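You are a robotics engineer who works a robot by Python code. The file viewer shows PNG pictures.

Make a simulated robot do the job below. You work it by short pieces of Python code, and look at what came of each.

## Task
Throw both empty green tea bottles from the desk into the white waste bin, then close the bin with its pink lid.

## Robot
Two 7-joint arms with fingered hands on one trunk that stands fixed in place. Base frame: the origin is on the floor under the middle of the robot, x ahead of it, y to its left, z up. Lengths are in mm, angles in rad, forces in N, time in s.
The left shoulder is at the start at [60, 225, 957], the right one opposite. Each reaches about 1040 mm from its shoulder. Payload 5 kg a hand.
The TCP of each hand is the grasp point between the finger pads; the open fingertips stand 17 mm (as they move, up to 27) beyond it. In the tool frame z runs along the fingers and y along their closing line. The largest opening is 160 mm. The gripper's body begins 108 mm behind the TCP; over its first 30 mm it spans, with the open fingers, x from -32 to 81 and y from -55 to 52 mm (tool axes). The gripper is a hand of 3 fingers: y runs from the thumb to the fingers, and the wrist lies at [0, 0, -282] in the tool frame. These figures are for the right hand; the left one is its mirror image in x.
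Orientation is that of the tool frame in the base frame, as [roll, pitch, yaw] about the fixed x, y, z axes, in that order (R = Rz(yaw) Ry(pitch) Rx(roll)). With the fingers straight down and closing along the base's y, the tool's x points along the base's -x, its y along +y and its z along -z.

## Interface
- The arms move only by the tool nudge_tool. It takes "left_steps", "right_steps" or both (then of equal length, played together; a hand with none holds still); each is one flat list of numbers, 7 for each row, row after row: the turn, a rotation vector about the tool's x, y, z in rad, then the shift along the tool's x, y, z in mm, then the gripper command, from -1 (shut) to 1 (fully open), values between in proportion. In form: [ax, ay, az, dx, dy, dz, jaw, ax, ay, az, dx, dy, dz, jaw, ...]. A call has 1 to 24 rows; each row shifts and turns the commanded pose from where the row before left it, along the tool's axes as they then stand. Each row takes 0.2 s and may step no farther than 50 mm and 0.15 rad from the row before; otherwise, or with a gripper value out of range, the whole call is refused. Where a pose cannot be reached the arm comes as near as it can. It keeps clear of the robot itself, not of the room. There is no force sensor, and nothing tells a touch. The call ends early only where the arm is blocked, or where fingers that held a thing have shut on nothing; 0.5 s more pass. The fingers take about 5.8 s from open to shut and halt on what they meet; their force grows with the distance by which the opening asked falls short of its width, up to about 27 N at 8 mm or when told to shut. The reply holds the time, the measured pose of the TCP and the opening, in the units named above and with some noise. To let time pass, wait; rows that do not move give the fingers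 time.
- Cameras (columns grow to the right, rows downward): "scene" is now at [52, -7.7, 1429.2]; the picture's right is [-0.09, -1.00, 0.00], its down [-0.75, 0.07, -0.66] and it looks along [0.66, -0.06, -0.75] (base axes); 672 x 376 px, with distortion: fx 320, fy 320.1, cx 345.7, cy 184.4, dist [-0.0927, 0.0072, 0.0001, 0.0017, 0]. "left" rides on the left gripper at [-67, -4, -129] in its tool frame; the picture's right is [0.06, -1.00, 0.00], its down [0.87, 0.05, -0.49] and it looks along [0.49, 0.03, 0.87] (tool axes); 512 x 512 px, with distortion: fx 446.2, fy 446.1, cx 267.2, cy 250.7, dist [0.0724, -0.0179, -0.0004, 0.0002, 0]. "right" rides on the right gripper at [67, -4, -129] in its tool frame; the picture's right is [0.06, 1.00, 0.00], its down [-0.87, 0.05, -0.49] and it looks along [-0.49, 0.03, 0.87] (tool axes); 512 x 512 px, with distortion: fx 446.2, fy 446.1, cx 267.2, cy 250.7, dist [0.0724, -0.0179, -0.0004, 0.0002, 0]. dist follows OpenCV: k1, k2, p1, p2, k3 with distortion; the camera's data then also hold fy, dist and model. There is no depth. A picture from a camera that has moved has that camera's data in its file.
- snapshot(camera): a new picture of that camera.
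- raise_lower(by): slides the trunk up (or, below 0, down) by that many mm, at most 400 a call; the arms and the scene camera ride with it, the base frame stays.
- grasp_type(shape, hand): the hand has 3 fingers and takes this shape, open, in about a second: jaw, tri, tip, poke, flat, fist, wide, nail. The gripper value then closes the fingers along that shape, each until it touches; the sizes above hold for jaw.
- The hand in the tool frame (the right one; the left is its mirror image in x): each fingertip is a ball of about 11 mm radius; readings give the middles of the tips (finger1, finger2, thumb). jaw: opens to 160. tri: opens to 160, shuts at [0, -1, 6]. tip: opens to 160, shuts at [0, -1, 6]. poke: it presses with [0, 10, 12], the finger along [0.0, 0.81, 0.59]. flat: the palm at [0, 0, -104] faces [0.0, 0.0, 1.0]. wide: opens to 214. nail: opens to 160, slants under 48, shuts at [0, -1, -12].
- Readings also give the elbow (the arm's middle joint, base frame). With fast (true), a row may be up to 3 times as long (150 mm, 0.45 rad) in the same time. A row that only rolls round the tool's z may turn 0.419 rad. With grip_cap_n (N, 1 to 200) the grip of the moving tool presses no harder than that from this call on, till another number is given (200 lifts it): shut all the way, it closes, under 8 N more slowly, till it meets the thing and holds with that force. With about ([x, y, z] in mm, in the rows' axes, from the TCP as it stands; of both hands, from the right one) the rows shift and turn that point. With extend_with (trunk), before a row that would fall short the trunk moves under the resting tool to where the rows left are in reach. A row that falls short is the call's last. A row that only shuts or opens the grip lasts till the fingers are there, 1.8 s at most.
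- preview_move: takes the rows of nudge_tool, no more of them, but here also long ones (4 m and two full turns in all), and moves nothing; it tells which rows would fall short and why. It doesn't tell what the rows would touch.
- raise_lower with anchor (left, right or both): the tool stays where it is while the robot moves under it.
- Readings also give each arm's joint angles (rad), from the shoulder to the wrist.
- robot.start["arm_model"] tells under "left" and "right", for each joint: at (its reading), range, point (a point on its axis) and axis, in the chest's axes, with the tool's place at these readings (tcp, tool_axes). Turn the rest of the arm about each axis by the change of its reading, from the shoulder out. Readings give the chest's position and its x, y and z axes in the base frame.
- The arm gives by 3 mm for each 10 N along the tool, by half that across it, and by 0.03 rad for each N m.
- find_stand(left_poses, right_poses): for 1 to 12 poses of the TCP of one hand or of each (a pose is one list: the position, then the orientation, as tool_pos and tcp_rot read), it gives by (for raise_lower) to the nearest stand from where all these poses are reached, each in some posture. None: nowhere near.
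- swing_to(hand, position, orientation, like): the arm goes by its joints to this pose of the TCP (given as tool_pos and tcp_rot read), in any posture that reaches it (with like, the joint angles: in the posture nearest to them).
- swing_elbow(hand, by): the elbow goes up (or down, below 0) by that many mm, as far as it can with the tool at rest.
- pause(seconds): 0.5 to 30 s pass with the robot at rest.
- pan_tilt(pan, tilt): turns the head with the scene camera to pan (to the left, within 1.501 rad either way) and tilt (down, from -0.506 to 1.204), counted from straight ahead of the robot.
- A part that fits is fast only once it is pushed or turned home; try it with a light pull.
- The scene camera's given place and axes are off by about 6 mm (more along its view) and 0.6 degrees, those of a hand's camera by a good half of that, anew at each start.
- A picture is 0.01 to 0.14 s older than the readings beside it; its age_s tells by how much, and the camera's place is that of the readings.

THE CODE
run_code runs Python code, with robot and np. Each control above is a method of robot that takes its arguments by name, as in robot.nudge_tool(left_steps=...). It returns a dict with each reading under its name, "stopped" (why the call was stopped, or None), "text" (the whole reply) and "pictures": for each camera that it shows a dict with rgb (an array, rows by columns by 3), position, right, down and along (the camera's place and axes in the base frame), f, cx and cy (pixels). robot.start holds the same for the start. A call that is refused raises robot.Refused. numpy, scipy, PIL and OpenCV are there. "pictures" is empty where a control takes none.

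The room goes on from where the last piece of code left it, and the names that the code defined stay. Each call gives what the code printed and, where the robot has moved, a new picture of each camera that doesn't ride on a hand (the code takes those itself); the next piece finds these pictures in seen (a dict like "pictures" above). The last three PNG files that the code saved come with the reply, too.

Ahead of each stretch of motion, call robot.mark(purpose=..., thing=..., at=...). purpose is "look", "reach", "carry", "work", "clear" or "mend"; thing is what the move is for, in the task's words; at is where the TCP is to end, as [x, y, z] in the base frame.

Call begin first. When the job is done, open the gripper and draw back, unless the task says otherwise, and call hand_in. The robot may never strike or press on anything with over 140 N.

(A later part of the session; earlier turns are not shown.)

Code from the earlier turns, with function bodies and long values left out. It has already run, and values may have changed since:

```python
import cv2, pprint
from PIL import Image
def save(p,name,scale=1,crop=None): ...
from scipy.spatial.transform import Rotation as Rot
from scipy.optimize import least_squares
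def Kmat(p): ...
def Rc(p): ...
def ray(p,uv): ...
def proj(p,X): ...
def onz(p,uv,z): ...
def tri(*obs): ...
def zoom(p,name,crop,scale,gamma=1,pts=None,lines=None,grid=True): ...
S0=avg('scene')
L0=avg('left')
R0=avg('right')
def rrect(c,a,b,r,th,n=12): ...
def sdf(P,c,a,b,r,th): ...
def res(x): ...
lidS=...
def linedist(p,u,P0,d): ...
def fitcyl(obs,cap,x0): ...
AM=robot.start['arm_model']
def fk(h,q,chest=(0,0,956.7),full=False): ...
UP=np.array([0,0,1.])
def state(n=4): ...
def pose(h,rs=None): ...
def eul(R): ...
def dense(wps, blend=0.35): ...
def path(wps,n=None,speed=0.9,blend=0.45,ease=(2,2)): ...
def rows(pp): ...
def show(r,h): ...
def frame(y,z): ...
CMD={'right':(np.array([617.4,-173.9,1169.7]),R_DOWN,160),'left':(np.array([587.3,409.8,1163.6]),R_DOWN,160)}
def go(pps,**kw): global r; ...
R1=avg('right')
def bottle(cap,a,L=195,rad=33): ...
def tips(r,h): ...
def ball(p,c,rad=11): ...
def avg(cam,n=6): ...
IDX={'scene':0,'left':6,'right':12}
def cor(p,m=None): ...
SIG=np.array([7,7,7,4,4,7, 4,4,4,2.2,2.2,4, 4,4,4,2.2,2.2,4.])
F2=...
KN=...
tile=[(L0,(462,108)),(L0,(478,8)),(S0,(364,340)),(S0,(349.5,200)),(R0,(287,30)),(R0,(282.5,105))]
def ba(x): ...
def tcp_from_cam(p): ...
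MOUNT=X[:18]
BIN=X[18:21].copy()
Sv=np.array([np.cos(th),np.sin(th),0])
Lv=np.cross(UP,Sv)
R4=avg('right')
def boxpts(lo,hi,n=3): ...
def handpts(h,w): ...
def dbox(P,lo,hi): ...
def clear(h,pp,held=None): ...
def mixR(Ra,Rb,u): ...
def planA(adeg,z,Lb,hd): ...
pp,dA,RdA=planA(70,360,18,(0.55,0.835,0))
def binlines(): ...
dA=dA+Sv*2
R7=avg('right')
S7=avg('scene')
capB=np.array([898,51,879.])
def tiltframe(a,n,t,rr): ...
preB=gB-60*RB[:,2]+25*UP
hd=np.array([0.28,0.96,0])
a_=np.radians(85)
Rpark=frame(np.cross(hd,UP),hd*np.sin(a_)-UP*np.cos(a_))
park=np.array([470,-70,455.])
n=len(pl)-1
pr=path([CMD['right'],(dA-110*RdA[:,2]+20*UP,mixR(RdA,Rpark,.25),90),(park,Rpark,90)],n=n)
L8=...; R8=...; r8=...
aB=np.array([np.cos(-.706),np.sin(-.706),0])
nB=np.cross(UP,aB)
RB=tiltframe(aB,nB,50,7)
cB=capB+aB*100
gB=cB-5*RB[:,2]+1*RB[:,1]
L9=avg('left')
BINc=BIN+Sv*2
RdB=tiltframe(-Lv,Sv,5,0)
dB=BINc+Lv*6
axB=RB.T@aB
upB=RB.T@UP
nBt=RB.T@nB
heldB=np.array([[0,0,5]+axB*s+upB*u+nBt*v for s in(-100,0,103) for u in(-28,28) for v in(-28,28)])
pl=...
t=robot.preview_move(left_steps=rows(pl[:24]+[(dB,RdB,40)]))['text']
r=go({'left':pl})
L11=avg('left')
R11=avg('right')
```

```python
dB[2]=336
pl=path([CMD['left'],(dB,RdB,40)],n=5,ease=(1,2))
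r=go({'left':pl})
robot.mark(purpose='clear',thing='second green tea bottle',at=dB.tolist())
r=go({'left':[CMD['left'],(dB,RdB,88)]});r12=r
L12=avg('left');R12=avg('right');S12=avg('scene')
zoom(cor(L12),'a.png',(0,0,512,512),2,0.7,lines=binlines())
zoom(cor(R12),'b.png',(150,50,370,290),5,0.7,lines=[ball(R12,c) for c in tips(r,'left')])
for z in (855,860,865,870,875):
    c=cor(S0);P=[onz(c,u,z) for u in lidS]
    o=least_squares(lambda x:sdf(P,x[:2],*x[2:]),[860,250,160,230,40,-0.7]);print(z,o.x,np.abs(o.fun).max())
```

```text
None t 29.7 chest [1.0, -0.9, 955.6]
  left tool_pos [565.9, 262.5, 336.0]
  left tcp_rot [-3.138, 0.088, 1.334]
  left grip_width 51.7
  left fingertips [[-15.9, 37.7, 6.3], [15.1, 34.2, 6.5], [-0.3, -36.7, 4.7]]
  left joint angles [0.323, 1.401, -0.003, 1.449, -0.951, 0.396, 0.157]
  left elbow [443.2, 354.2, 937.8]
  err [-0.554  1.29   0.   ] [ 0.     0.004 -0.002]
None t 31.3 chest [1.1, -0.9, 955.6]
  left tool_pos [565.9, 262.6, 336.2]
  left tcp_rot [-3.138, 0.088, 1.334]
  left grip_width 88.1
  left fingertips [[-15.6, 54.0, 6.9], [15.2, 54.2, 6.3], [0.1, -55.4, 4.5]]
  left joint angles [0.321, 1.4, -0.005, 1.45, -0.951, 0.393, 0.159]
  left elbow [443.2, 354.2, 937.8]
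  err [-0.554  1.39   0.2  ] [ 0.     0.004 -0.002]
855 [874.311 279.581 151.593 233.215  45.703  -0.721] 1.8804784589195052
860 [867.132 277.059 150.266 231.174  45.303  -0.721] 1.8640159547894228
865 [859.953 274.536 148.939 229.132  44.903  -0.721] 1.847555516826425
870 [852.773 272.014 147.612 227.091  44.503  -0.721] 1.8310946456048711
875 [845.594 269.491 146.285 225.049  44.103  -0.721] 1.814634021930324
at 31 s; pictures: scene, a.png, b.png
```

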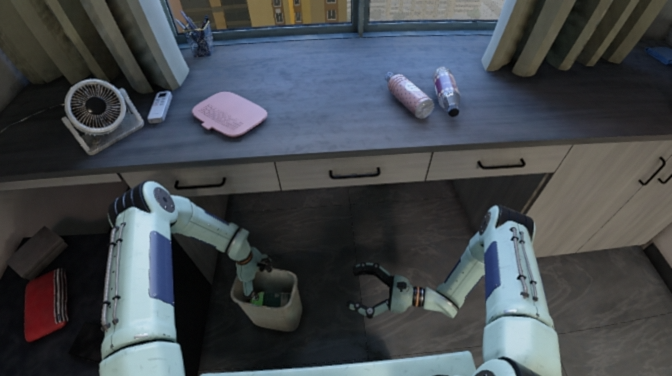

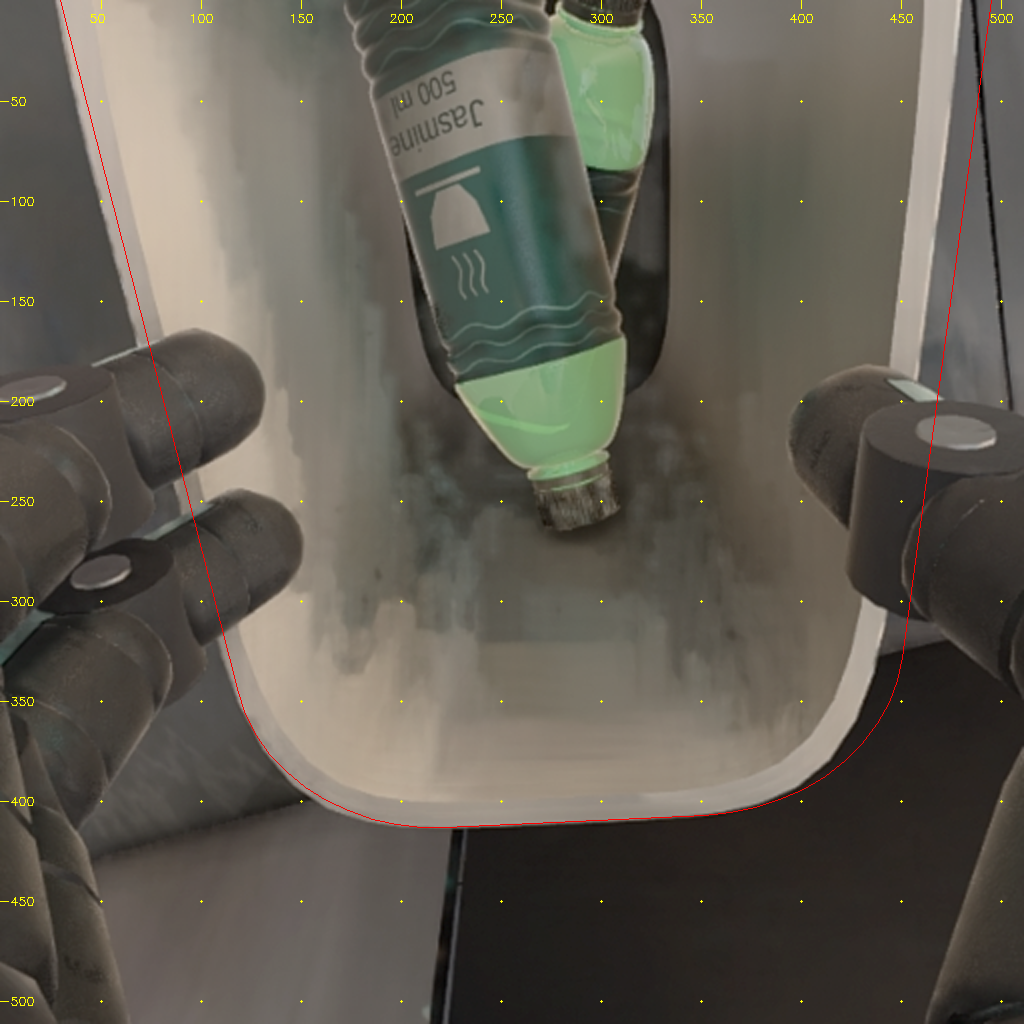

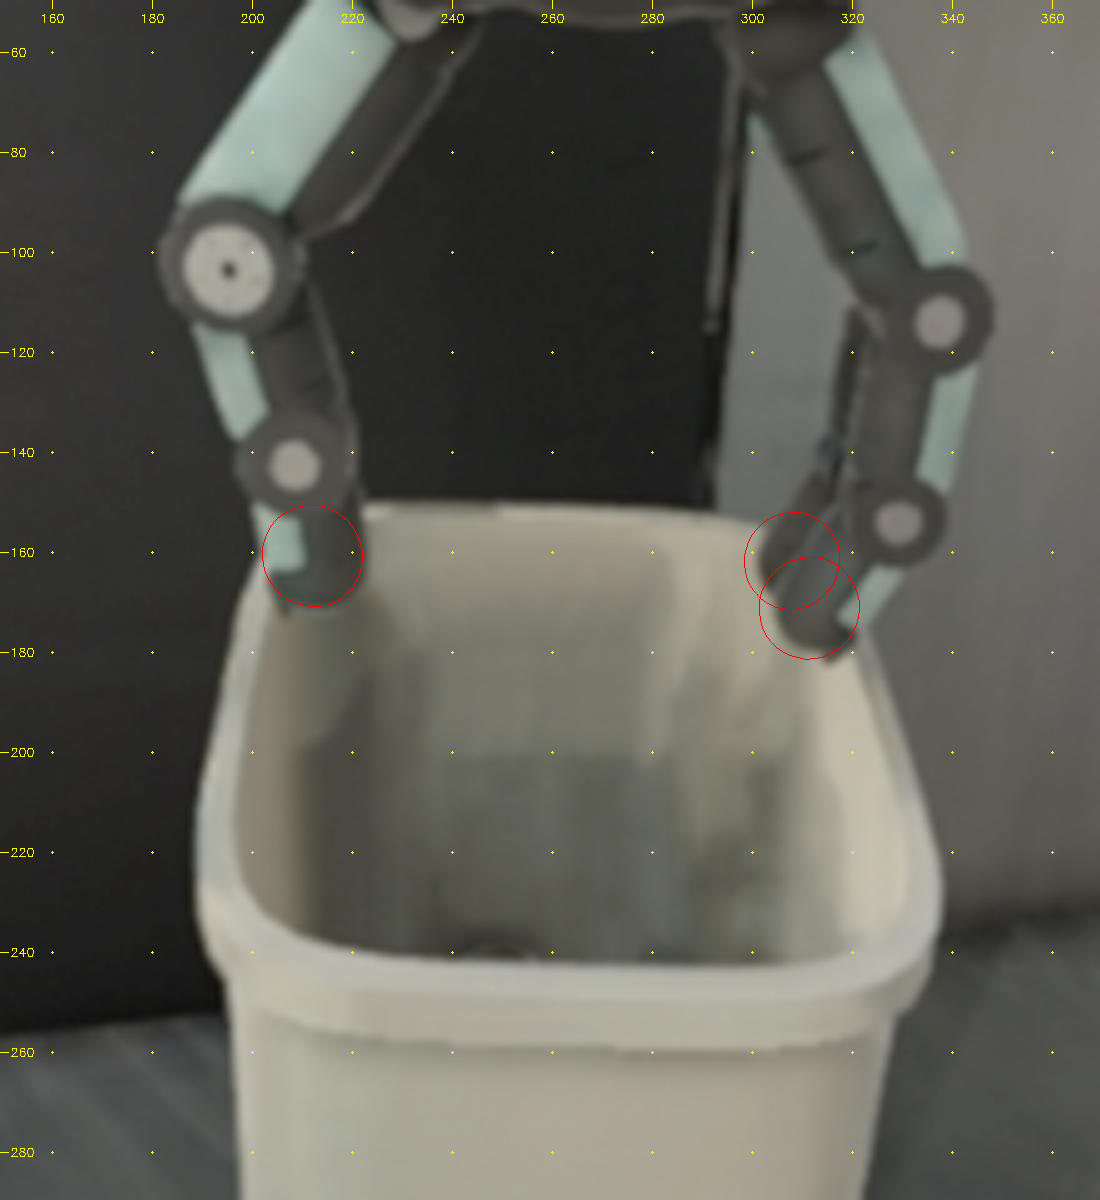

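```python
lth=-0.721;lS=np.array([np.cos(lth),np.sin(lth),0]);lL=np.cross(UP,lS)
lidC=np.array([860,274.5,868.])
def ik(h,P,R,q0,dz=0):
    rg=np.array(AM[h]['range'])
    def res(q):
        p,Rr=fk(h,q,chest=(0,0,956.7+dz));return np.r_[p-P,300*Rot.from_matrix(Rr@R.T).as_rotvec(),0.3*(q-q0)]
    o=least_squares(res,np.clip(q0,rg[:,0]+.01,rg[:,1]-.01),bounds=(rg[:,0],rg[:,1]));return o.x,np.linalg.norm(o.fun[:6])
for s,t in((-40,4),(-45,4),(-50,3),(-45,6)):
    Rg=tiltframe(-lL,lS,-t,0);g=lidC+lL*s
    for dz in(120,150,180):
        W=g-282*Rg[:,2];print(s,t,dz,np.linalg.norm(W-[60,225,957+dz]).round(1),end=' | ')
    Rp=tiltframe(-Lv,Sv,-t,0);p=BINc+Lv*s+[0,0,5]
    print(robot.find_stand(left_poses=[[*map(float,g),*map(float,eul(Rg))],[*map(float,p),*map(float,eul(Rp))]])['text'])
for dz in(120,150,180): print(dz,ik('left',p,Rp,np.array(r['left_joint angles']),dz))
```

```text
-40 4 120 764.1 | -40 4 150 761.8 | -40 4 180 760.7 | by: None
-45 4 120 760.8 | -45 4 150 758.5 | -45 4 180 757.4 | by: None
-50 3 120 760.7 | -50 3 150 758.4 | -50 3 180 757.4 | by: None
-45 6 120 754.3 | -45 6 150 752.0 | -45 6 180 751.0 | by: None
120 (array([ 0.114,  1.869, -0.234,  1.024, -0.958,  0.345,  0.478]), np.float64(0.000505052083496433))
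150 (array([ 0.179,  1.961, -0.185,  0.865, -0.988,  0.417,  0.392]), np.float64(0.0005055376151041833))
180 (array([ 0.302,  2.059, -0.001,  0.686, -1.245,  0.546,  0.34 ]), np.float64(2.8529989181933217))
at 31 s; pictures: scene
```

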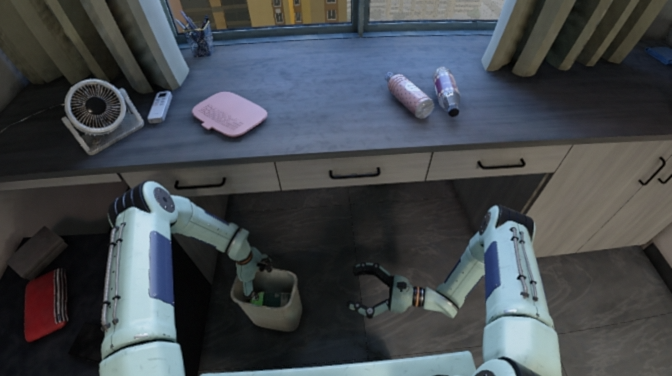

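```python
for s,t,rr in((-45,6,0),(-50,6,0),(-55,6,0),(-50,8,0),(-55,8,0),(-55,10,0),(-60,12,0),(-50,6,1)):
    Rg=tiltframe(-lL,lS,-t,rr);g=lidC+lL*s
    W=g-282*Rg[:,2]
    print(s,t,rr,np.linalg.norm(W-[60,225,957+150]).round(1),robot.find_stand(left_poses=[[*map(float,g),*map(float,eul(Rg))]])['text'],end=' ')
    pl=[CMD['left'],(np.array([520,225,815.]),Rg,160),(g-[0,0,150],Rg,160)]
    print(robot.preview_move(left_steps=rows(pl))['text'].split('\n')[0])
print(robot.find_stand(left_poses=[[*map(float,p),*map(float,eul(Rp))]])['text'])
print(robot.preview_move(left_steps=rows([CMD['left'],(p-[0,0,150],Rp,160)]))['text'])
```

```text
-45 6 0 752.0 by: None every row is in reach
-50 6 0 748.8 by: None every row is in reach
-55 6 0 745.5 by: None every row is in reach
-50 8 0 742.4 by: None every row is in reach
-55 8 0 739.2 by: None every row is in reach
-55 10 0 732.9 by: None every row is in reach
-60 12 0 723.7 by: None every row is in reach
-50 6 1 745.0 by: None every row is in reach
by: -100.0
every row is in reach
left fingertips at the last pose, as now bent (base frame): [[603.0, 185.0, 144.0], [610.0, 214.0, 147.0], [500.0, 225.0, 146.0]]
at 31 s; pictures: scene
```

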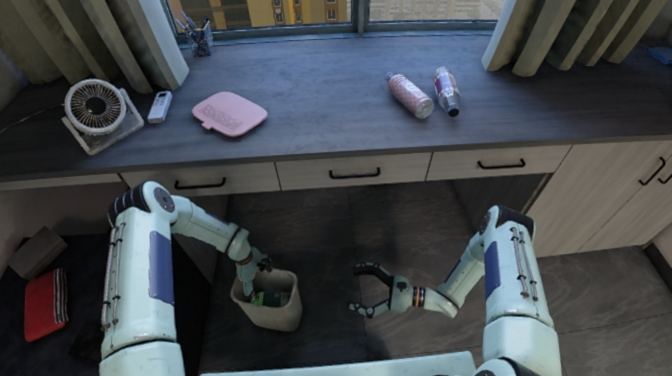

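```python
Rg=tiltframe(-lL,lS,-5,0);g=lidC+lL*-48
robot.mark(purpose='reach',thing='pink lid',at=g.tolist())
r=robot.raise_lower(by=150);show(r,'left');show(r,'right')
for h in CMD: CMD[h]=(CMD[h][0]+[0,0,150],*CMD[h][1:])
r=robot.grasp_type(shape='wide',hand='left');show(r,'left');r13=r
CMD['left']=(*CMD['left'][:2],160)
L13=avg('left');R13=avg('right');S13=avg('scene')
zoom(cor(L13),'a.png',(0,0,512,512),2,0.7,lines=binlines())
zoom(cor(R13),'b.png',(0,0,512,512),2,0.7,lines=binlines())
hov=g-lL*15+[0,0,100]
pl=path([CMD['left'],(np.array([490,225,700.]),mixR(RdB,Rg,.45),160),(np.array([490,215,1000.]),Rg,160),(hov,Rg,160)],speed=0.95)
print(len(pl),clear('left',[(a,b,214) for a,b,c in pl]))
print(robot.preview_move(left_steps=rows(pl[:24]+[(g,Rg,160)]))['text'])
```

```text
None t 33.8 chest [-0.2, 0.4, 1106.4]
  left tool_pos [565.8, 262.9, 486.7]
  left tcp_rot [-3.138, 0.088, 1.334]
  left grip_width 88.0
  left fingertips [[-15.6, 54.0, 6.9], [15.2, 54.2, 6.3], [0.1, -55.4, 4.5]]
  left joint angles [0.321, 1.403, -0.007, 1.449, -0.948, 0.391, 0.155]
  left elbow [441.2, 357.4, 1087.9]
None t 33.8 chest [-0.2, 0.4, 1106.4]
  right tool_pos [468.9, -70.1, 603.3]
  right tcp_rot [-3.12, -1.488, 1.266]
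  right grip_width 88.4
  right fingertips [[15.1, 55.6, 6.2], [-14.0, 54.6, 5.9], [0.4, -57.7, 4.5]]
  right joint angles [0.508, 1.632, -0.197, 1.559, -1.258, -1.595, 1.854]
  right elbow [405.2, -388.5, 977.5]
None t 34.7 chest [-0.2, 0.5, 1106.4]
  left tool_pos [565.7, 263.0, 486.9]
  left tcp_rot [-3.14, 0.086, 1.334]
  left grip_width 181.0
  left fingertips [[-15.3, 116.2, -11.1], [15.1, 116.4, -10.0], [0.4, -117.3, -12.1]]
  left joint angles [0.321, 1.401, -0.007, 1.449, -0.948, 0.391, 0.157]
  left elbow [444.2, 355.7, 1090.5]
22 (array([ -9., 238., 222.]), array([3, 0, 0]))
every row is in reach
left fingertips at the last pose, as now bent (base frame): [[906.0, 148.0, 878.0], [926.0, 171.0, 881.0], [738.0, 315.0, 883.0]]
at 35 s; pictures: scene, a.png, b.png
```

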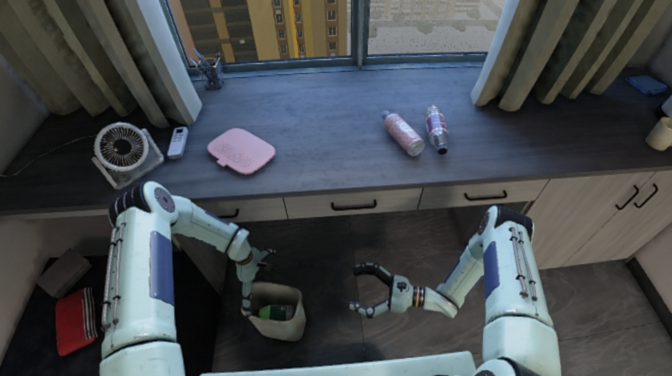

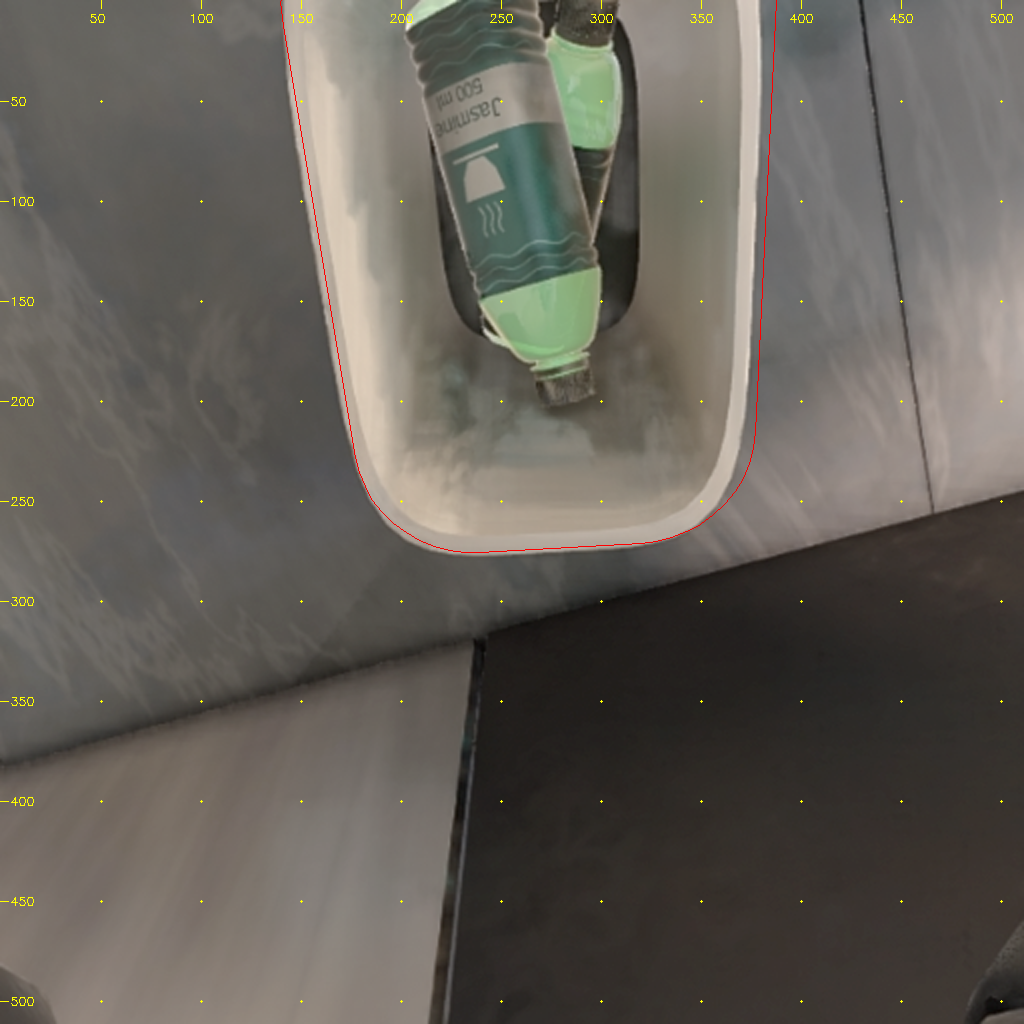

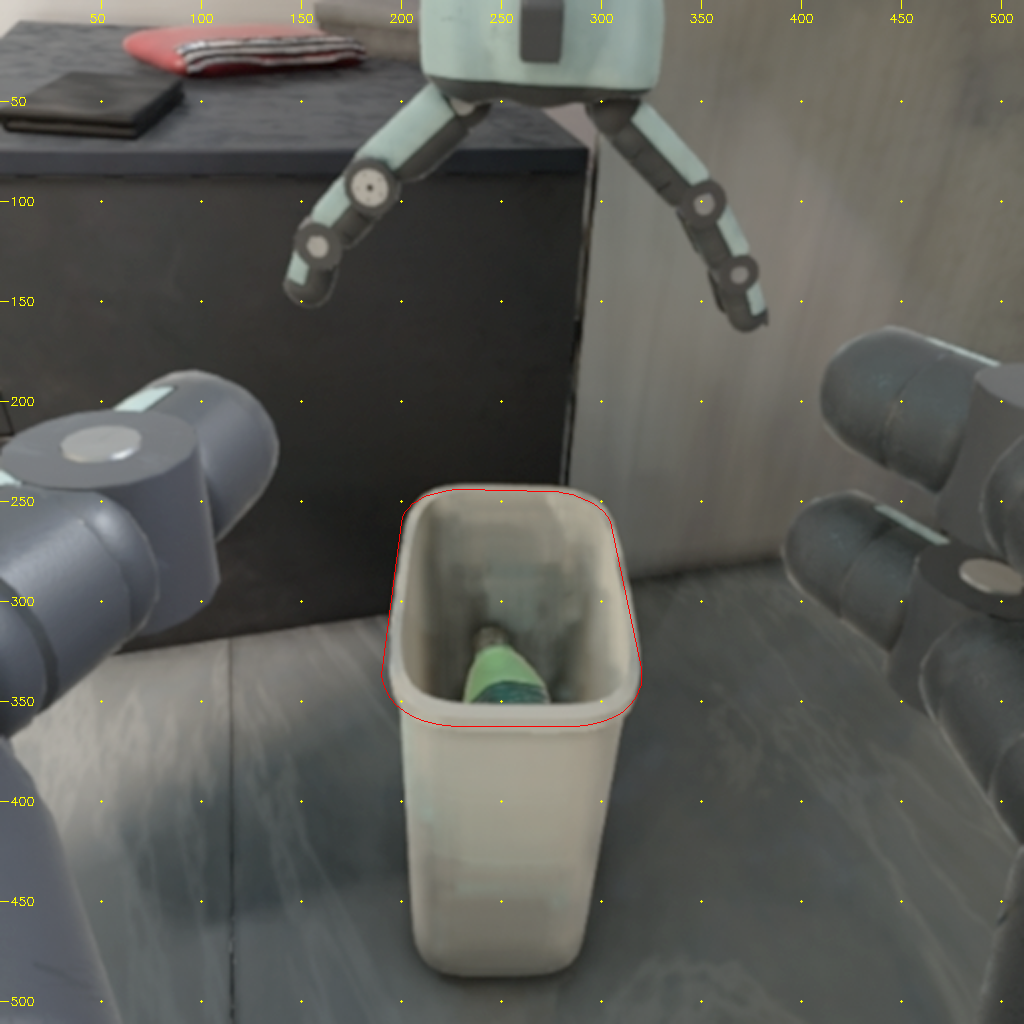

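```python
def handpts(h,w):
    s=1 if h=='right' else -1
    p=np.vstack([boxpts([-26,-w/2-28,-50],[26,w/2+28,17]),boxpts([-30,-90,-108],[30,90,-25]),boxpts([-35,-55,-170],[90,55,-108]),boxpts([-50,-50,-330],[50,50,-170])]);p[:,0]*=s;return p
pl=path([CMD['left'],(np.array([490,230,640.]),mixR(RdB,Rg,.35),160),(np.array([495,215,1000.]),Rg,160),(hov,Rg,160)],speed=0.95)
c=clear('left',[(a,b,214) for a,b,c in pl]);print(len(pl),c)
t=robot.preview_move(left_steps=rows(pl))['text'];print(t)
assert t.startswith('every row') and c[0].min()>30
r=go({'left':pl});r14=r
L14=avg('left');S14=avg('scene');R14=avg('right')
zoom(cor(L14),'a.png',(0,0,512,512),2,0.8,lines=[rrect([856,273,868],148,228,45,lth)])
```

```text
22 (array([ 29., 246., 220.]), array([4, 0, 0]))
every row is in reach
left fingertips at the last pose, as now bent (base frame): [[896.0, 137.0, 978.0], [916.0, 160.0, 981.0], [729.0, 304.0, 983.0]]
Traceback (most recent call last):
  File "code28", line 8, in <module>
    assert t.startswith('every row') and c[0].min()>30
           ^^^^^^^^^^^^^^^^^^^^^^^^^^^^^^^^^^^^^^^^^^^
AssertionError
at 35 s; pictures: scene
```

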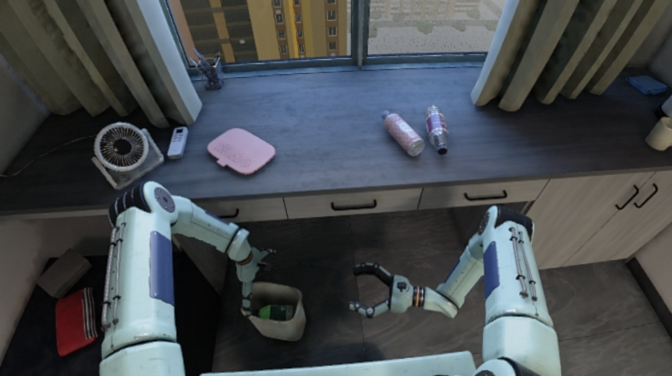

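```python
pl=path([CMD['left'],(np.array([480,230,630.]),mixR(RdB,Rg,.35),160),(np.array([490,215,1000.]),Rg,160),(hov,Rg,160)],speed=0.95)
c=clear('left',[(a,b,214) for a,b,c in pl]);print(len(pl),c)
t=robot.preview_move(left_steps=rows(pl))['text'];print(t)
assert t.startswith('every row') and c[0].min()>30
robot.mark(purpose='reach',thing='pink lid',at=g.tolist())
r=go({'left':pl});r14=r
L14=avg('left');S14=avg('scene');R14=avg('right')
zoom(cor(L14),'a.png',(0,0,512,512),2,0.8,lines=[rrect([856,273,868],148,228,45,lth)])
zoom(cor(S13),'b.png',(195,118,290,182),14,0.8)
```

```text
22 (array([ 37., 246., 220.]), array([0, 0, 0]))
every row is in reach
left fingertips at the last pose, as now bent (base frame): [[896.0, 137.0, 978.0], [916.0, 159.0, 981.0], [729.0, 304.0, 983.0]]
None t 39.9 chest [0.6, -0.8, 1106.2]
  left tool_pos [817.5, 225.7, 969.1]
  left tcp_rot [-3.141, -0.088, 0.847]
  left grip_width 213.7
  left fingertips [[-14.6, 117.7, -10.8], [15.2, 118.7, -11.9], [-0.6, -119.7, -15.0]]
  left joint angles [-0.093, 1.211, -0.028, 0.401, -0.967, 1.824, -1.203]
  left elbow [443.4, 225.5, 1215.7]
  err [-0.911 -1.478  1.1  ] [ 0.001 -0.    -0.003]
at 40 s; pictures: scene, a.png, b.png
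```

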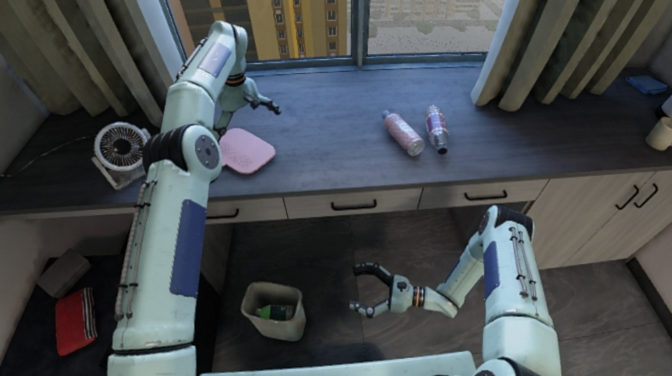

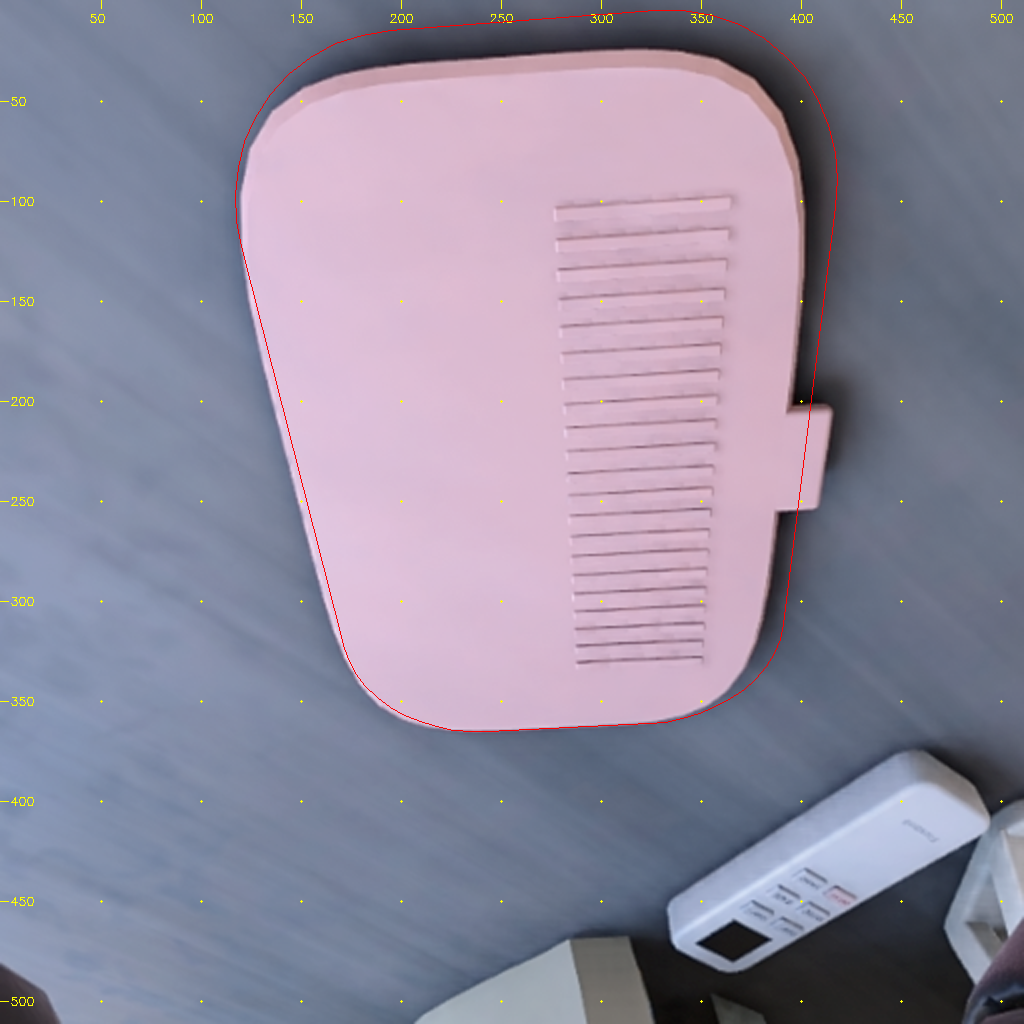

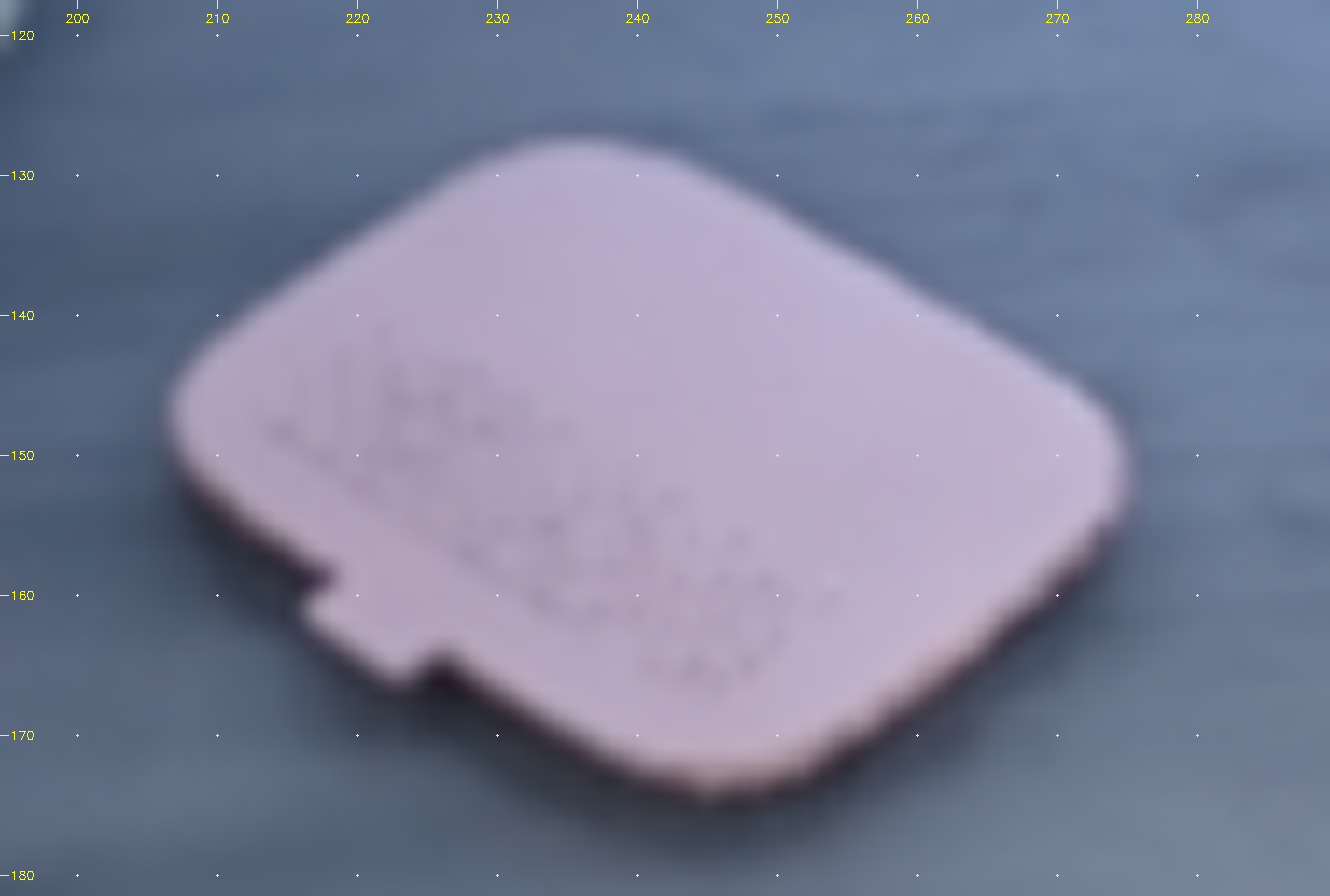

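```python
from scipy.ndimage import map_coordinates, gaussian_filter1d
def pinkoutline(p,seed,n=60):
    im=p['rgb'].astype(float);sc=im[...,0]
    big=cv2.resize(sc,None,fx=4,fy=4,interpolation=cv2.INTER_CUBIC)
    rg=cv2.resize(im[...,0]-im[...,1],None,fx=4,fy=4,interpolation=cv2.INTER_CUBIC)
    m=(rg>6).astype(np.uint8);_,lab=cv2.connectedComponents(m);m=(lab==lab[seed[1]*4,seed[0]*4]).astype(np.uint8)
    c=max(cv2.findContours(m,cv2.RETR_EXTERNAL,cv2.CHAIN_APPROX_NONE)[0],key=len)[:,0].astype(float)
    c=gaussian_filter1d((c+.5)/4-.5,4,axis=0,mode='wrap');T=np.roll(c,-6,0)-np.roll(c,6,0);N=np.c_[T[:,1],-T[:,0]];N/=np.linalg.norm(N,axis=1)[:,None]
    if ((c-c.mean(0))*N).sum()<0:N=-N
    out=[];ts=np.arange(-3,3.01,.1)
    for i in np.linspace(0,len(c)-1,n).astype(int):
        q=c[i]+ts[:,None]*N[i];v=map_coordinates(sc,[q[:,1],q[:,0]],order=3);out.append(q[np.argmin(np.gradient(v))])
    return np.array(out)
def mark2(p,name,crop,scale,U,gamma=.8):
    zoom(p,name,crop,scale,gamma);im=np.array(Image.open(name))
    for u,v in U: cv2.circle(im,(int(round((u-crop[0]+.5)*scale)),int(round((v-crop[1]+.5)*scale))),2,(255,0,0),-1)
    Image.fromarray(im).save(name)
lidO=[(L14,pinkoutline(L14,(220,200),90)),(S0,pinkoutline(S0,(235,108),40)),(S13,pinkoutline(S13,(245,145),40))]
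mark2(L14,'a.png',(270,10,430,270),5,lidO[0][1],1.2)
zoom(R13,'b.png',(180,230,330,380),7,1)
zoom(R8,'c.png',(180,140,350,270),7,1)
print(np.abs(S0['rgb'][60:78,318:350].astype(float)-S7['rgb'][60:78,318:350]).mean())
```

```text
4.144675925925926
at 40 s; pictures: a.png, b.png, c.png
```

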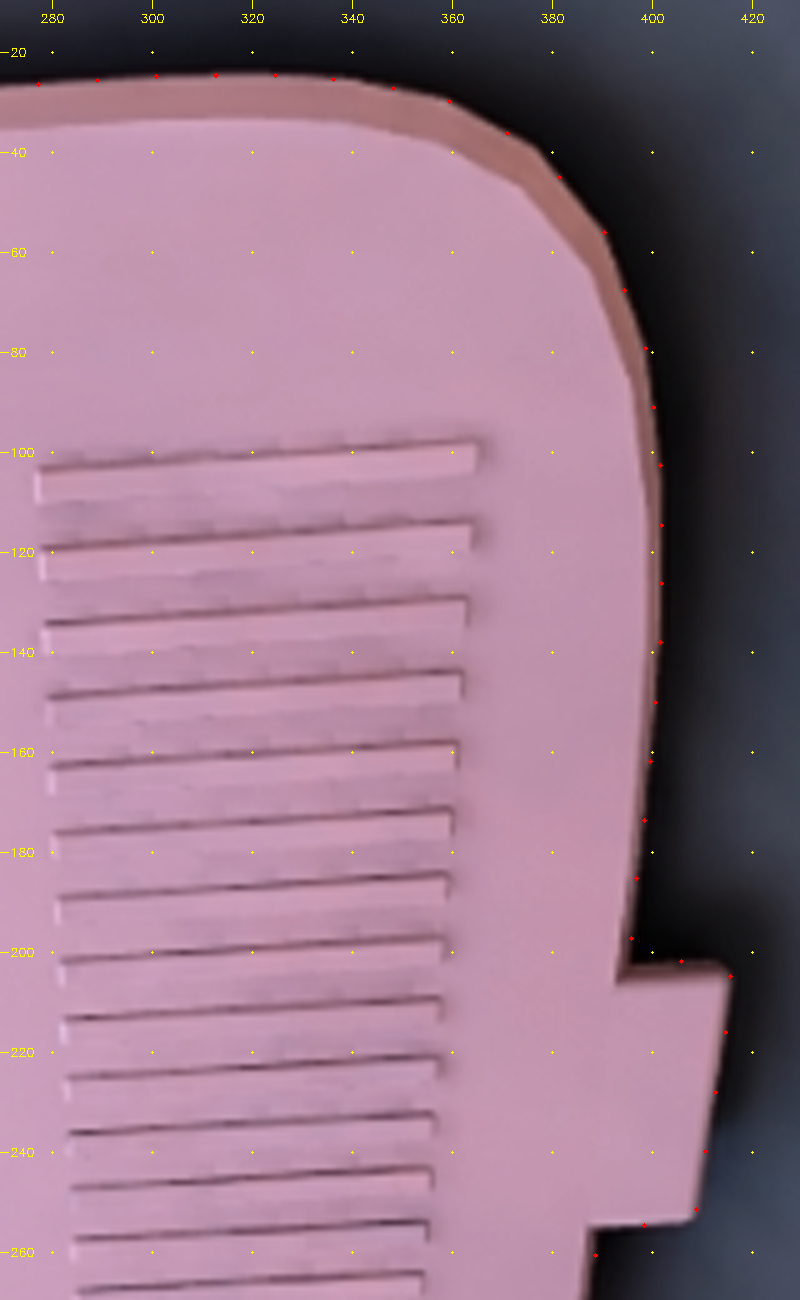

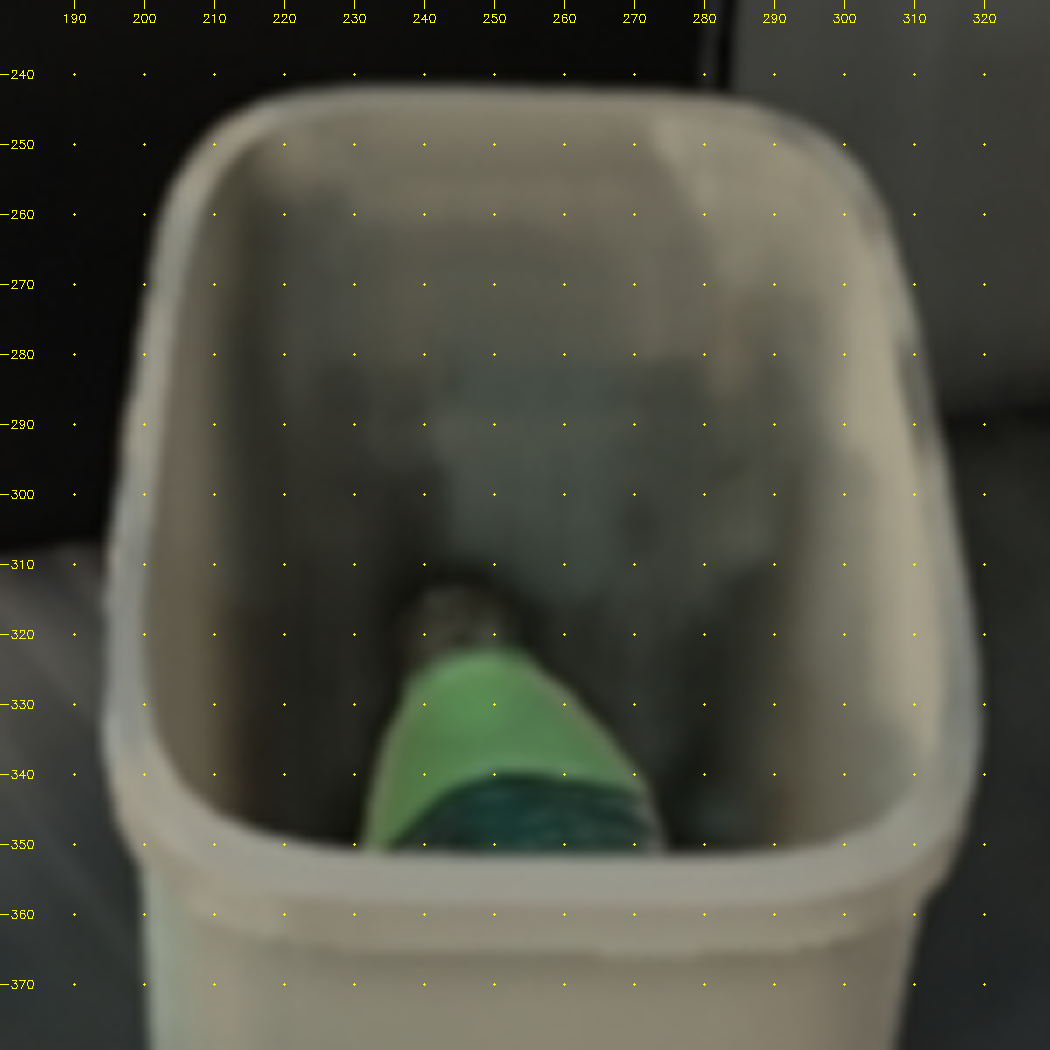

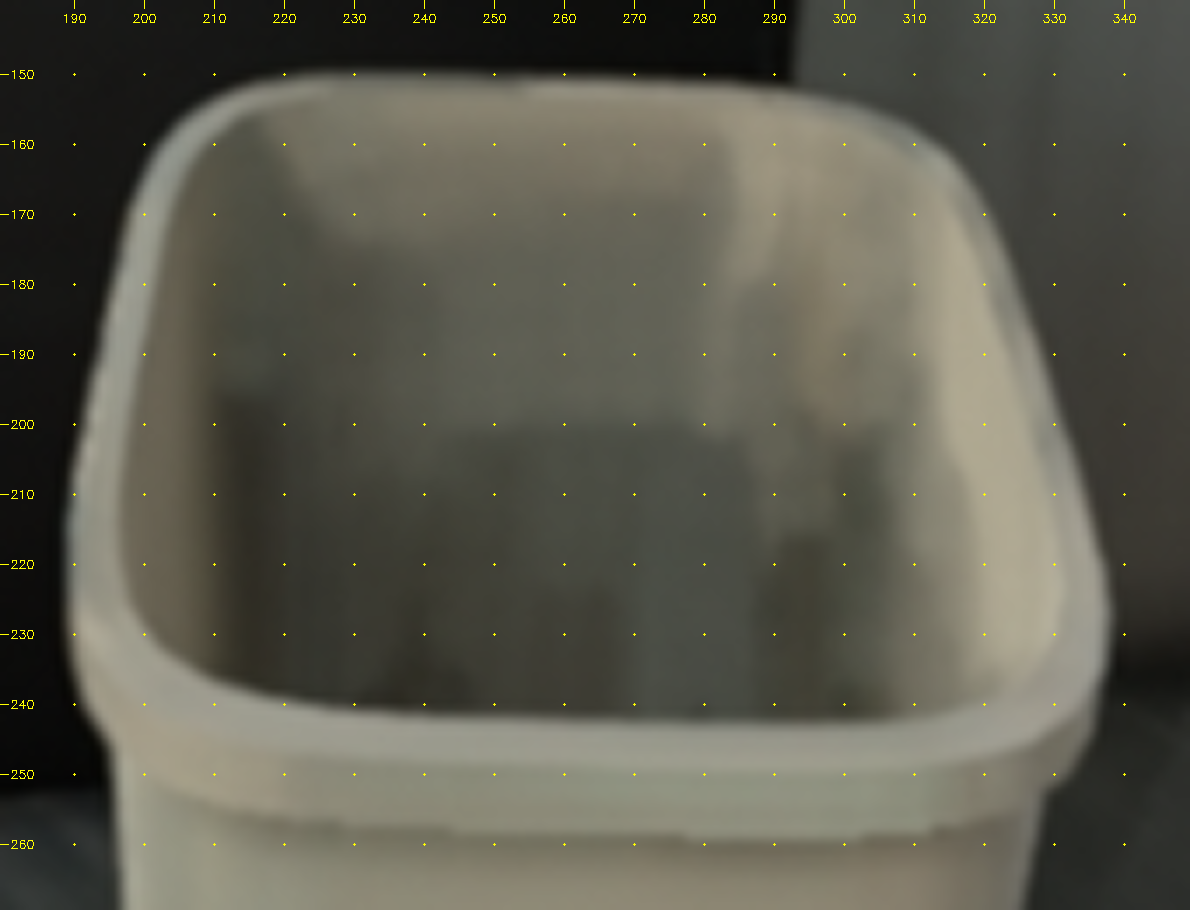

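```python
def sell(c,a,b,e,th,n=120):
    t=np.linspace(0,2*np.pi,n);d=np.c_[np.cos(t)*a/2,np.sin(t)*b/2];k=(np.abs(np.cos(t))**e+np.abs(np.sin(t))**e)**(-1/e)
    return np.c_[d*k[:,None],0*t]@Rot.from_euler('z',th).as_matrix().T+np.array(c)
def sesdf(P,c,a,b,e,th):
    q=np.abs((P[:,:2]-np.array(c[:2]))@Rot.from_euler('z',th).as_matrix()[:2,:2])+1e-9
    u=q/[a/2,b/2];f=(u**e).sum(1)**(1/e);gr=np.linalg.norm((u/f[:,None])**(e-1)/[a/2,b/2],axis=1);return (f-1)/gr
def nrays(p,U):
    n=cv2.undistortPoints(np.array(U,float).reshape(-1,1,2),Kmat(p),np.array(p['dist'],float))[:,0];return np.c_[n,np.ones(len(n))]
def rimedge(p,M,w,ok):
    c=proj(cor(p),M);T=np.roll(c,-1,0)-np.roll(c,1,0);N=np.c_[T[:,1],-T[:,0]];N/=np.linalg.norm(N,axis=1)[:,None]
    ctr=proj(cor(p),M.mean(0))[0];N*=np.sign(((c-ctr)*N).sum(1))[:,None]
    g=p['rgb'].astype(float)[...,0];H,W=g.shape;out=[];ts=np.arange(-w,w+.01,.1)
    for i in range(len(c)):
        q=c[i]+ts[:,None]*N[i]
        if q.min()<1 or q[:,0].max()>W-2 or q[:,1].max()>H-2 or not ok(*c[i]):continue
        v=np.log(np.maximum(map_coordinates(g,[q[:,1],q[:,0]],order=3),0)+100);d=np.gradient(v);k=np.argmin(d)
        if 2<k<len(ts)-3: out.append(q[k])
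    return np.array(out)
M=sell([565.5,256,300],153,234,5,-.235,80)[:-1]
binO=[(L0,rimedge(L0,M,3,lambda u,v:u>292)),(L12,rimedge(L12,M,8,lambda u,v:v<160 or v>330)),(L13,rimedge(L13,M,5,lambda u,v:True)),
(R7,rimedge(R7,M,7,lambda u,v:(u<100 and v>330) or (145<u<380) or v>380)),
(R8,np.vstack([rimedge(R8,M,4,lambda u,v:v<224),[(240,247.3),(260,248.5),(280,249.5),(300,249.5),(320,246.5)]])),
(R13,np.vstack([rimedge(R13,M,4,lambda u,v:v<332),[(230,358.3),(250,358.8),(270,359),(290,358)]])),
(S0,rimedge(S0,M,2.5,lambda u,v:v<278 or u<236)),(S14,rimedge(S14,M,2.5,lambda u,v:v<294 or u<245))]
print([len(u) for p,u in binO])
def notab(p,U):
    P=np.array([onz(cor(p),u,864) for u in U])-[862,274,0];return U[~((np.abs(P@lL)<30)&(P@lS<0))]
lidO2=[(p,notab(p,U)) for p,U in lidO]
F3=F2+[[(L14,(415.5,204)),(S0,(208,129.7)),(S13,(222.8,166.8))],[(L14,(409,254)),(S0,(200,124)),(S13,(215.7,161))],[(L14,(395,202.5)),(S0,(211.5,126.5)),(S13,(226,164.2))],[(L14,(388.3,254.8)),(S0,(204,122)),(S13,(218.7,158.6))],
[(L8,(233,145.5)),(R0,(380.3,409.5))],[(L8,(282.3,136.7)),(R0,(369.3,400))],[(L8,(285.5,374)),(R0,(434,344)),(S0,(305,93.5))]]
t12=tips(r12,'left');t13=tips(r13,'left');t8=tips(r8,'left')
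KN3=KN+[(R12,t12[2],(212.5,160.5),1.5),(R12,t12[0],(313,172),1.5),(R13,t13[2],(153,140.5),1.5),(R13,t13[0],(372,155),1.5)]+[(L8,t8[i],proj(cor(L8),t8[i])[0]+[-2,1.5],3) for i in range(3)]
views=[];vid={}
def V(p):
    if id(p) not in vid: vid[id(p)]=len(views);views.append(p)
    return vid[id(p)]
dF=[[(V(p),nrays(p,[u])[0],p['f']) for p,u in f] for f in F3]
dK=[(V(p),Y,nrays(p,[u])[0],s/p['f']) for p,Y,u,s in KN3]
dB_=[(V(p),nrays(p,U),p['f']) for p,U in binO];dL=[(V(p),nrays(p,U),p['f']) for p,U in lidO2]
dT=[(V(p),nrays(p,[u])) for p,u in tile]
dT2=[(V(p),nrays(p,[u])) for p,u in [(L0,(462,107)),(L0,(230,124)),(L13,(431,10)),(L13,(465,250)),(R13,(114,340)),(R13,(115.3,500)),(R8,(103,340)),(R8,(100.3,500))]]
VR=np.array([Rot.from_matrix(Rc(p)).as_matrix() for p in views]);VP=np.array([p['position'] for p in views]);VK=np.array([IDX[p['cam']] for p in views])
def cams(x):
    m=x[VK[:,None]+np.arange(6)]+x[34:].reshape(-1,6)
    return Rot.from_rotvec(m[:,:3]*1e-3).as_matrix()@VR,VP+np.einsum('nji,nj->ni',VR,m[:,3:])
def ba2(x,ret=False):
    Rr,Pp=cams(x);o=[x[:18]/SIG,(x[34:].reshape(-1,6)/[2,2,2,.7,.7,.7]).ravel()];Ys=[]
    def pr(i,Y):c=Rr[i]@(Y-Pp[i]);return c[:2]/c[2]
    def oz(i,n,z):d=n@Rr[i];k=(z-Pp[i][2])/d[:,2];return Pp[i]+d*k[:,None],k
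    for f in dF:
        A=np.zeros((3,3));b=np.zeros(3)
        for i,n,ff in f:
            d=n@Rr[i];d=d/np.linalg.norm(d);Mm=(np.eye(3)-np.outer(d,d))*(ff/np.linalg.norm(Pp[i]-[880,50,880]))**2;A+=Mm;b+=Mm@Pp[i]
        Y=np.linalg.solve(A,b);Ys.append(Y);o+=[(pr(i,Y)-n[:2])*ff/(.6 if ff<400 else 1) for i,n,ff in f]
    o+=[(pr(i,Y)-n[:2])/s for i,Y,n,s in dK]
    for D,b in((dB_,x[18:25]),(dL,x[25:32])):
        for i,n,ff in D:
            P,k=oz(i,n,b[2]);e=sesdf(P,b[:3],*b[3:]);o.append(e/(k/ff*1.2+.3))
            if ret:print(views[i]['cam'],len(e),e.mean().round(2),e.std().round(2))
    o.append([(oz(i,n,0)[0][0,1]-x[32])/3 for i,n in dT]);o.append([(oz(i,n,0)[0][0,0]-x[33])/2.5 for i,n in dT2])
    return Ys if ret else np.concatenate(o)
x0=np.r_[MOUNT,565.5,256,300,153,234,5,-.235,862,274,864,150,230,5,-.72,-118,343,np.zeros(6*len(views))]
o=least_squares(ba2,x0,loss='soft_l1',x_scale='jac');X2=o.x;sd=np.sqrt(np.diag(np.linalg.inv(o.jac.T@o.jac)))
print(X2[:18],'\nbin',X2[18:25],sd[18:25],'\nlid',X2[25:32],sd[25:32]);Ys=ba2(X2,True);print(np.array(Ys)[[0,1,2,3,15,16,17,18,19,20,24,25,26,27,28,29,30]])
```

```text
[42, 35, 54, 27, 59, 58, 44, 45]
[ 4.774  6.033  4.397 -0.555  0.948  4.87  -1.178  1.295 -1.566  1.531
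 -0.792 -5.238  4.998 -0.654 -3.216 -2.537 -1.692 -1.017] 
bin [564.716 256.115 297.813 155.924 237.32    4.403  -0.239] [0.738 0.963 1.181 0.668 0.875 0.071 0.003] 
lid [864.61  276.199 860.68  152.159 231.876   4.432  -0.732] [1.716 1.052 1.543 0.979 1.498 0.089 0.004]
left 42 -0.02 0.3
left 35 0.0 0.16
left 54 -0.03 0.15
right 27 -0.03 0.16
right 59 0.1 0.55
right 58 0.07 0.42
scene 44 -0.35 1.07
scene 45 0.22 0.87
left 80 -0.02 0.18
scene 36 0.45 1.21
scene 36 0.14 0.98
[[ 886.19  -103.265  870.277]
 [ 887.412 -103.052  893.131]
 [ 904.396  -98.01   910.164]
 [ 927.332  -91.215  908.641]
 [ 883.965    0.735  883.922]
 [ 905.789   43.355  879.937]
 [ 889.405 -110.691  880.539]
 [ 917.958 -102.028  909.285]
 [ 989.431  -25.659  905.846]
 [ 774.175 -376.776  881.787]
 [ 787.645  323.419  859.18 ]
 [ 810.686  348.138  862.963]
 [ 795.021  312.108  862.386]
 [ 820.169  339.45   862.87 ]
 [ 990.214  -12.736  907.179]
 [ 974.167  -30.048  909.165]
 [ 903.531   43.744  881.428]]
at 40 s; pictures: none, as the robot has not moved
```

```python
MOUNT=X2[:18]
topE=[(280,34.7),(300,33.4),(320,33.3),(340,34.2),(358,38.7),(374,47),(387.5,64),(395.3,85),(398.5,110),(398.6,135),(396.5,170),(394,195)]
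dTop=(V(L14),nrays(L14,topE))
_dL=dL
def ba3(y,ret=False):
    global dL
    x=y[:-2];w,h=y[-2:];dL=[];o=[ba2(x)];dL=_dL
    Rr,Pp=cams(x);b=x[25:32]
    def oz(i,n,z):d=n@Rr[i];k=(z-Pp[i][2])/d[:,2];return Pp[i]+d*k[:,None],k
    top=lambda i,n:sesdf(oz(i,n,b[2]+h)[0],b[:3],b[3]-2*w,b[4]-2*w,*b[5:])
    for i,n,ff in dL:
        P,k=oz(i,n,b[2]);e=np.minimum(sesdf(P,b[:3],*b[3:]),top(i,n));o.append(e/(k/ff*1.+.1))
        if ret:print(e.mean(),e.std())
    o.append(top(*dTop)/.4)
    return np.concatenate(o)
o=least_squares(ba3,np.r_[X2,3,5],loss='soft_l1',x_scale='jac');X3=o.x;sd=np.sqrt(np.diag(np.linalg.inv(o.jac.T@o.jac)));ba3(X3,True)
print(X3[:18],'\nbin',X3[18:25],sd[18:25],'\nlid',X3[25:32],X3[-2:],sd[25:32],sd[-2:]);MOUNT=X3[:18]
print(np.array(ba2(X3[:-2],True))[24:28])
from scipy.ndimage import gaussian_filter
def ortho(p,xr,yr,z):
    xs,ys=np.meshgrid(np.arange(*xr,.7),np.arange(*yr,.7));uv=proj(cor(p),np.c_[xs.ravel(),ys.ravel(),np.full(xs.size,z)])
    g=np.log(p['rgb'].astype(float).mean(2)+5);v=map_coordinates(g,[uv[:,1],uv[:,0]],order=1,mode='nearest').reshape(xs.shape)
    return gaussian_filter(v,1.2)-gaussian_filter(v,6),(uv.min(0).round(),uv.max(0).round())
for nm,p,q,xr,yr in[('R0R1',R0,R1,(815,865),(-170,-90)),('R0L8',R0,L8,(830,880),(-20,20)),('R0L8b',R0,L8,(1020,1100),(-10,40)),('R0L14',R0,L14,(830,900),(95,125)),('R1R4',R1,R4,(810,850),(-150,-110)),('R0R1far',R0,R1,(1000,1080),(-330,-260))]:
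    zs=np.arange(835,866,1.);sc=[]
    for z in zs:
        a,ia=ortho(p,xr,yr,z);b,ib=ortho(q,xr,yr,z);a=a[8:-8,8:-8];b=b[8:-8,8:-8];sc.append(np.corrcoef(a.ravel(),b.ravel())[0,1])
    print(nm,zs[np.argmax(sc)],np.max(sc).round(2),ia,ib)
```

```text
0.008848384828943316 0.207087948750037
-0.17461180148904734 1.166118419063362
0.11161932315187974 0.9550119198367221
[ 4.261  5.665  4.14  -0.772  1.576  4.542 -1.97   1.069 -1.25   1.487
 -0.674 -4.83   5.03  -0.695 -3.095 -2.504 -1.636 -0.889] 
bin [564.835 256.088 297.669 155.882 237.287   4.402  -0.239] [0.727 0.955 1.181 0.667 0.873 0.071 0.003] 
lid [862.884 274.976 860.407 151.868 227.697   4.444  -0.73 ] [2.583 5.41 ] [1.604 1.014 1.4   0.832 1.564 0.054 0.004] [0.154 0.72 ]
left 42 -0.02 0.3
left 35 -0.0 0.16
left 54 -0.04 0.16
right 27 -0.03 0.16
right 59 0.1 0.55
right 58 0.08 0.42
scene 44 -0.14 0.99
scene 45 0.23 0.88
left 80 0.62 1.23
scene 36 1.86 2.81
scene 36 1.38 1.96
[[787.172 322.94  859.566]
 [810.078 347.506 863.378]
 [794.519 311.646 862.821]
 [819.502 338.81  863.356]]
R0R1 853.0 0.76 (array([260., 265.]), array([333., 303.])) (array([ 58., -15.]), array([193., 185.]))
R0L8 851.0 0.6 (array([383., 282.]), array([426., 318.])) (array([364., 314.]), array([520., 467.]))
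R0L8b 861.0 0.01 (array([363., 399.]), array([408., 440.])) (array([72., 89.]), array([213., 220.]))
R0L14 865.0 0.17 (array([474., 287.]), array([517., 335.])) (array([-64., -77.]), array([ 74., 101.]))
R1R4 840.0 0.41 (array([51., 33.]), array([155., 144.])) (array([ 77., 123.]), array([176., 216.]))
R0R1far 857.0 0.57 (array([134., 378.]), array([188., 422.])) (array([276., 316.]), array([375., 387.]))
at 40 s; pictures: none, as the robot has not moved
```

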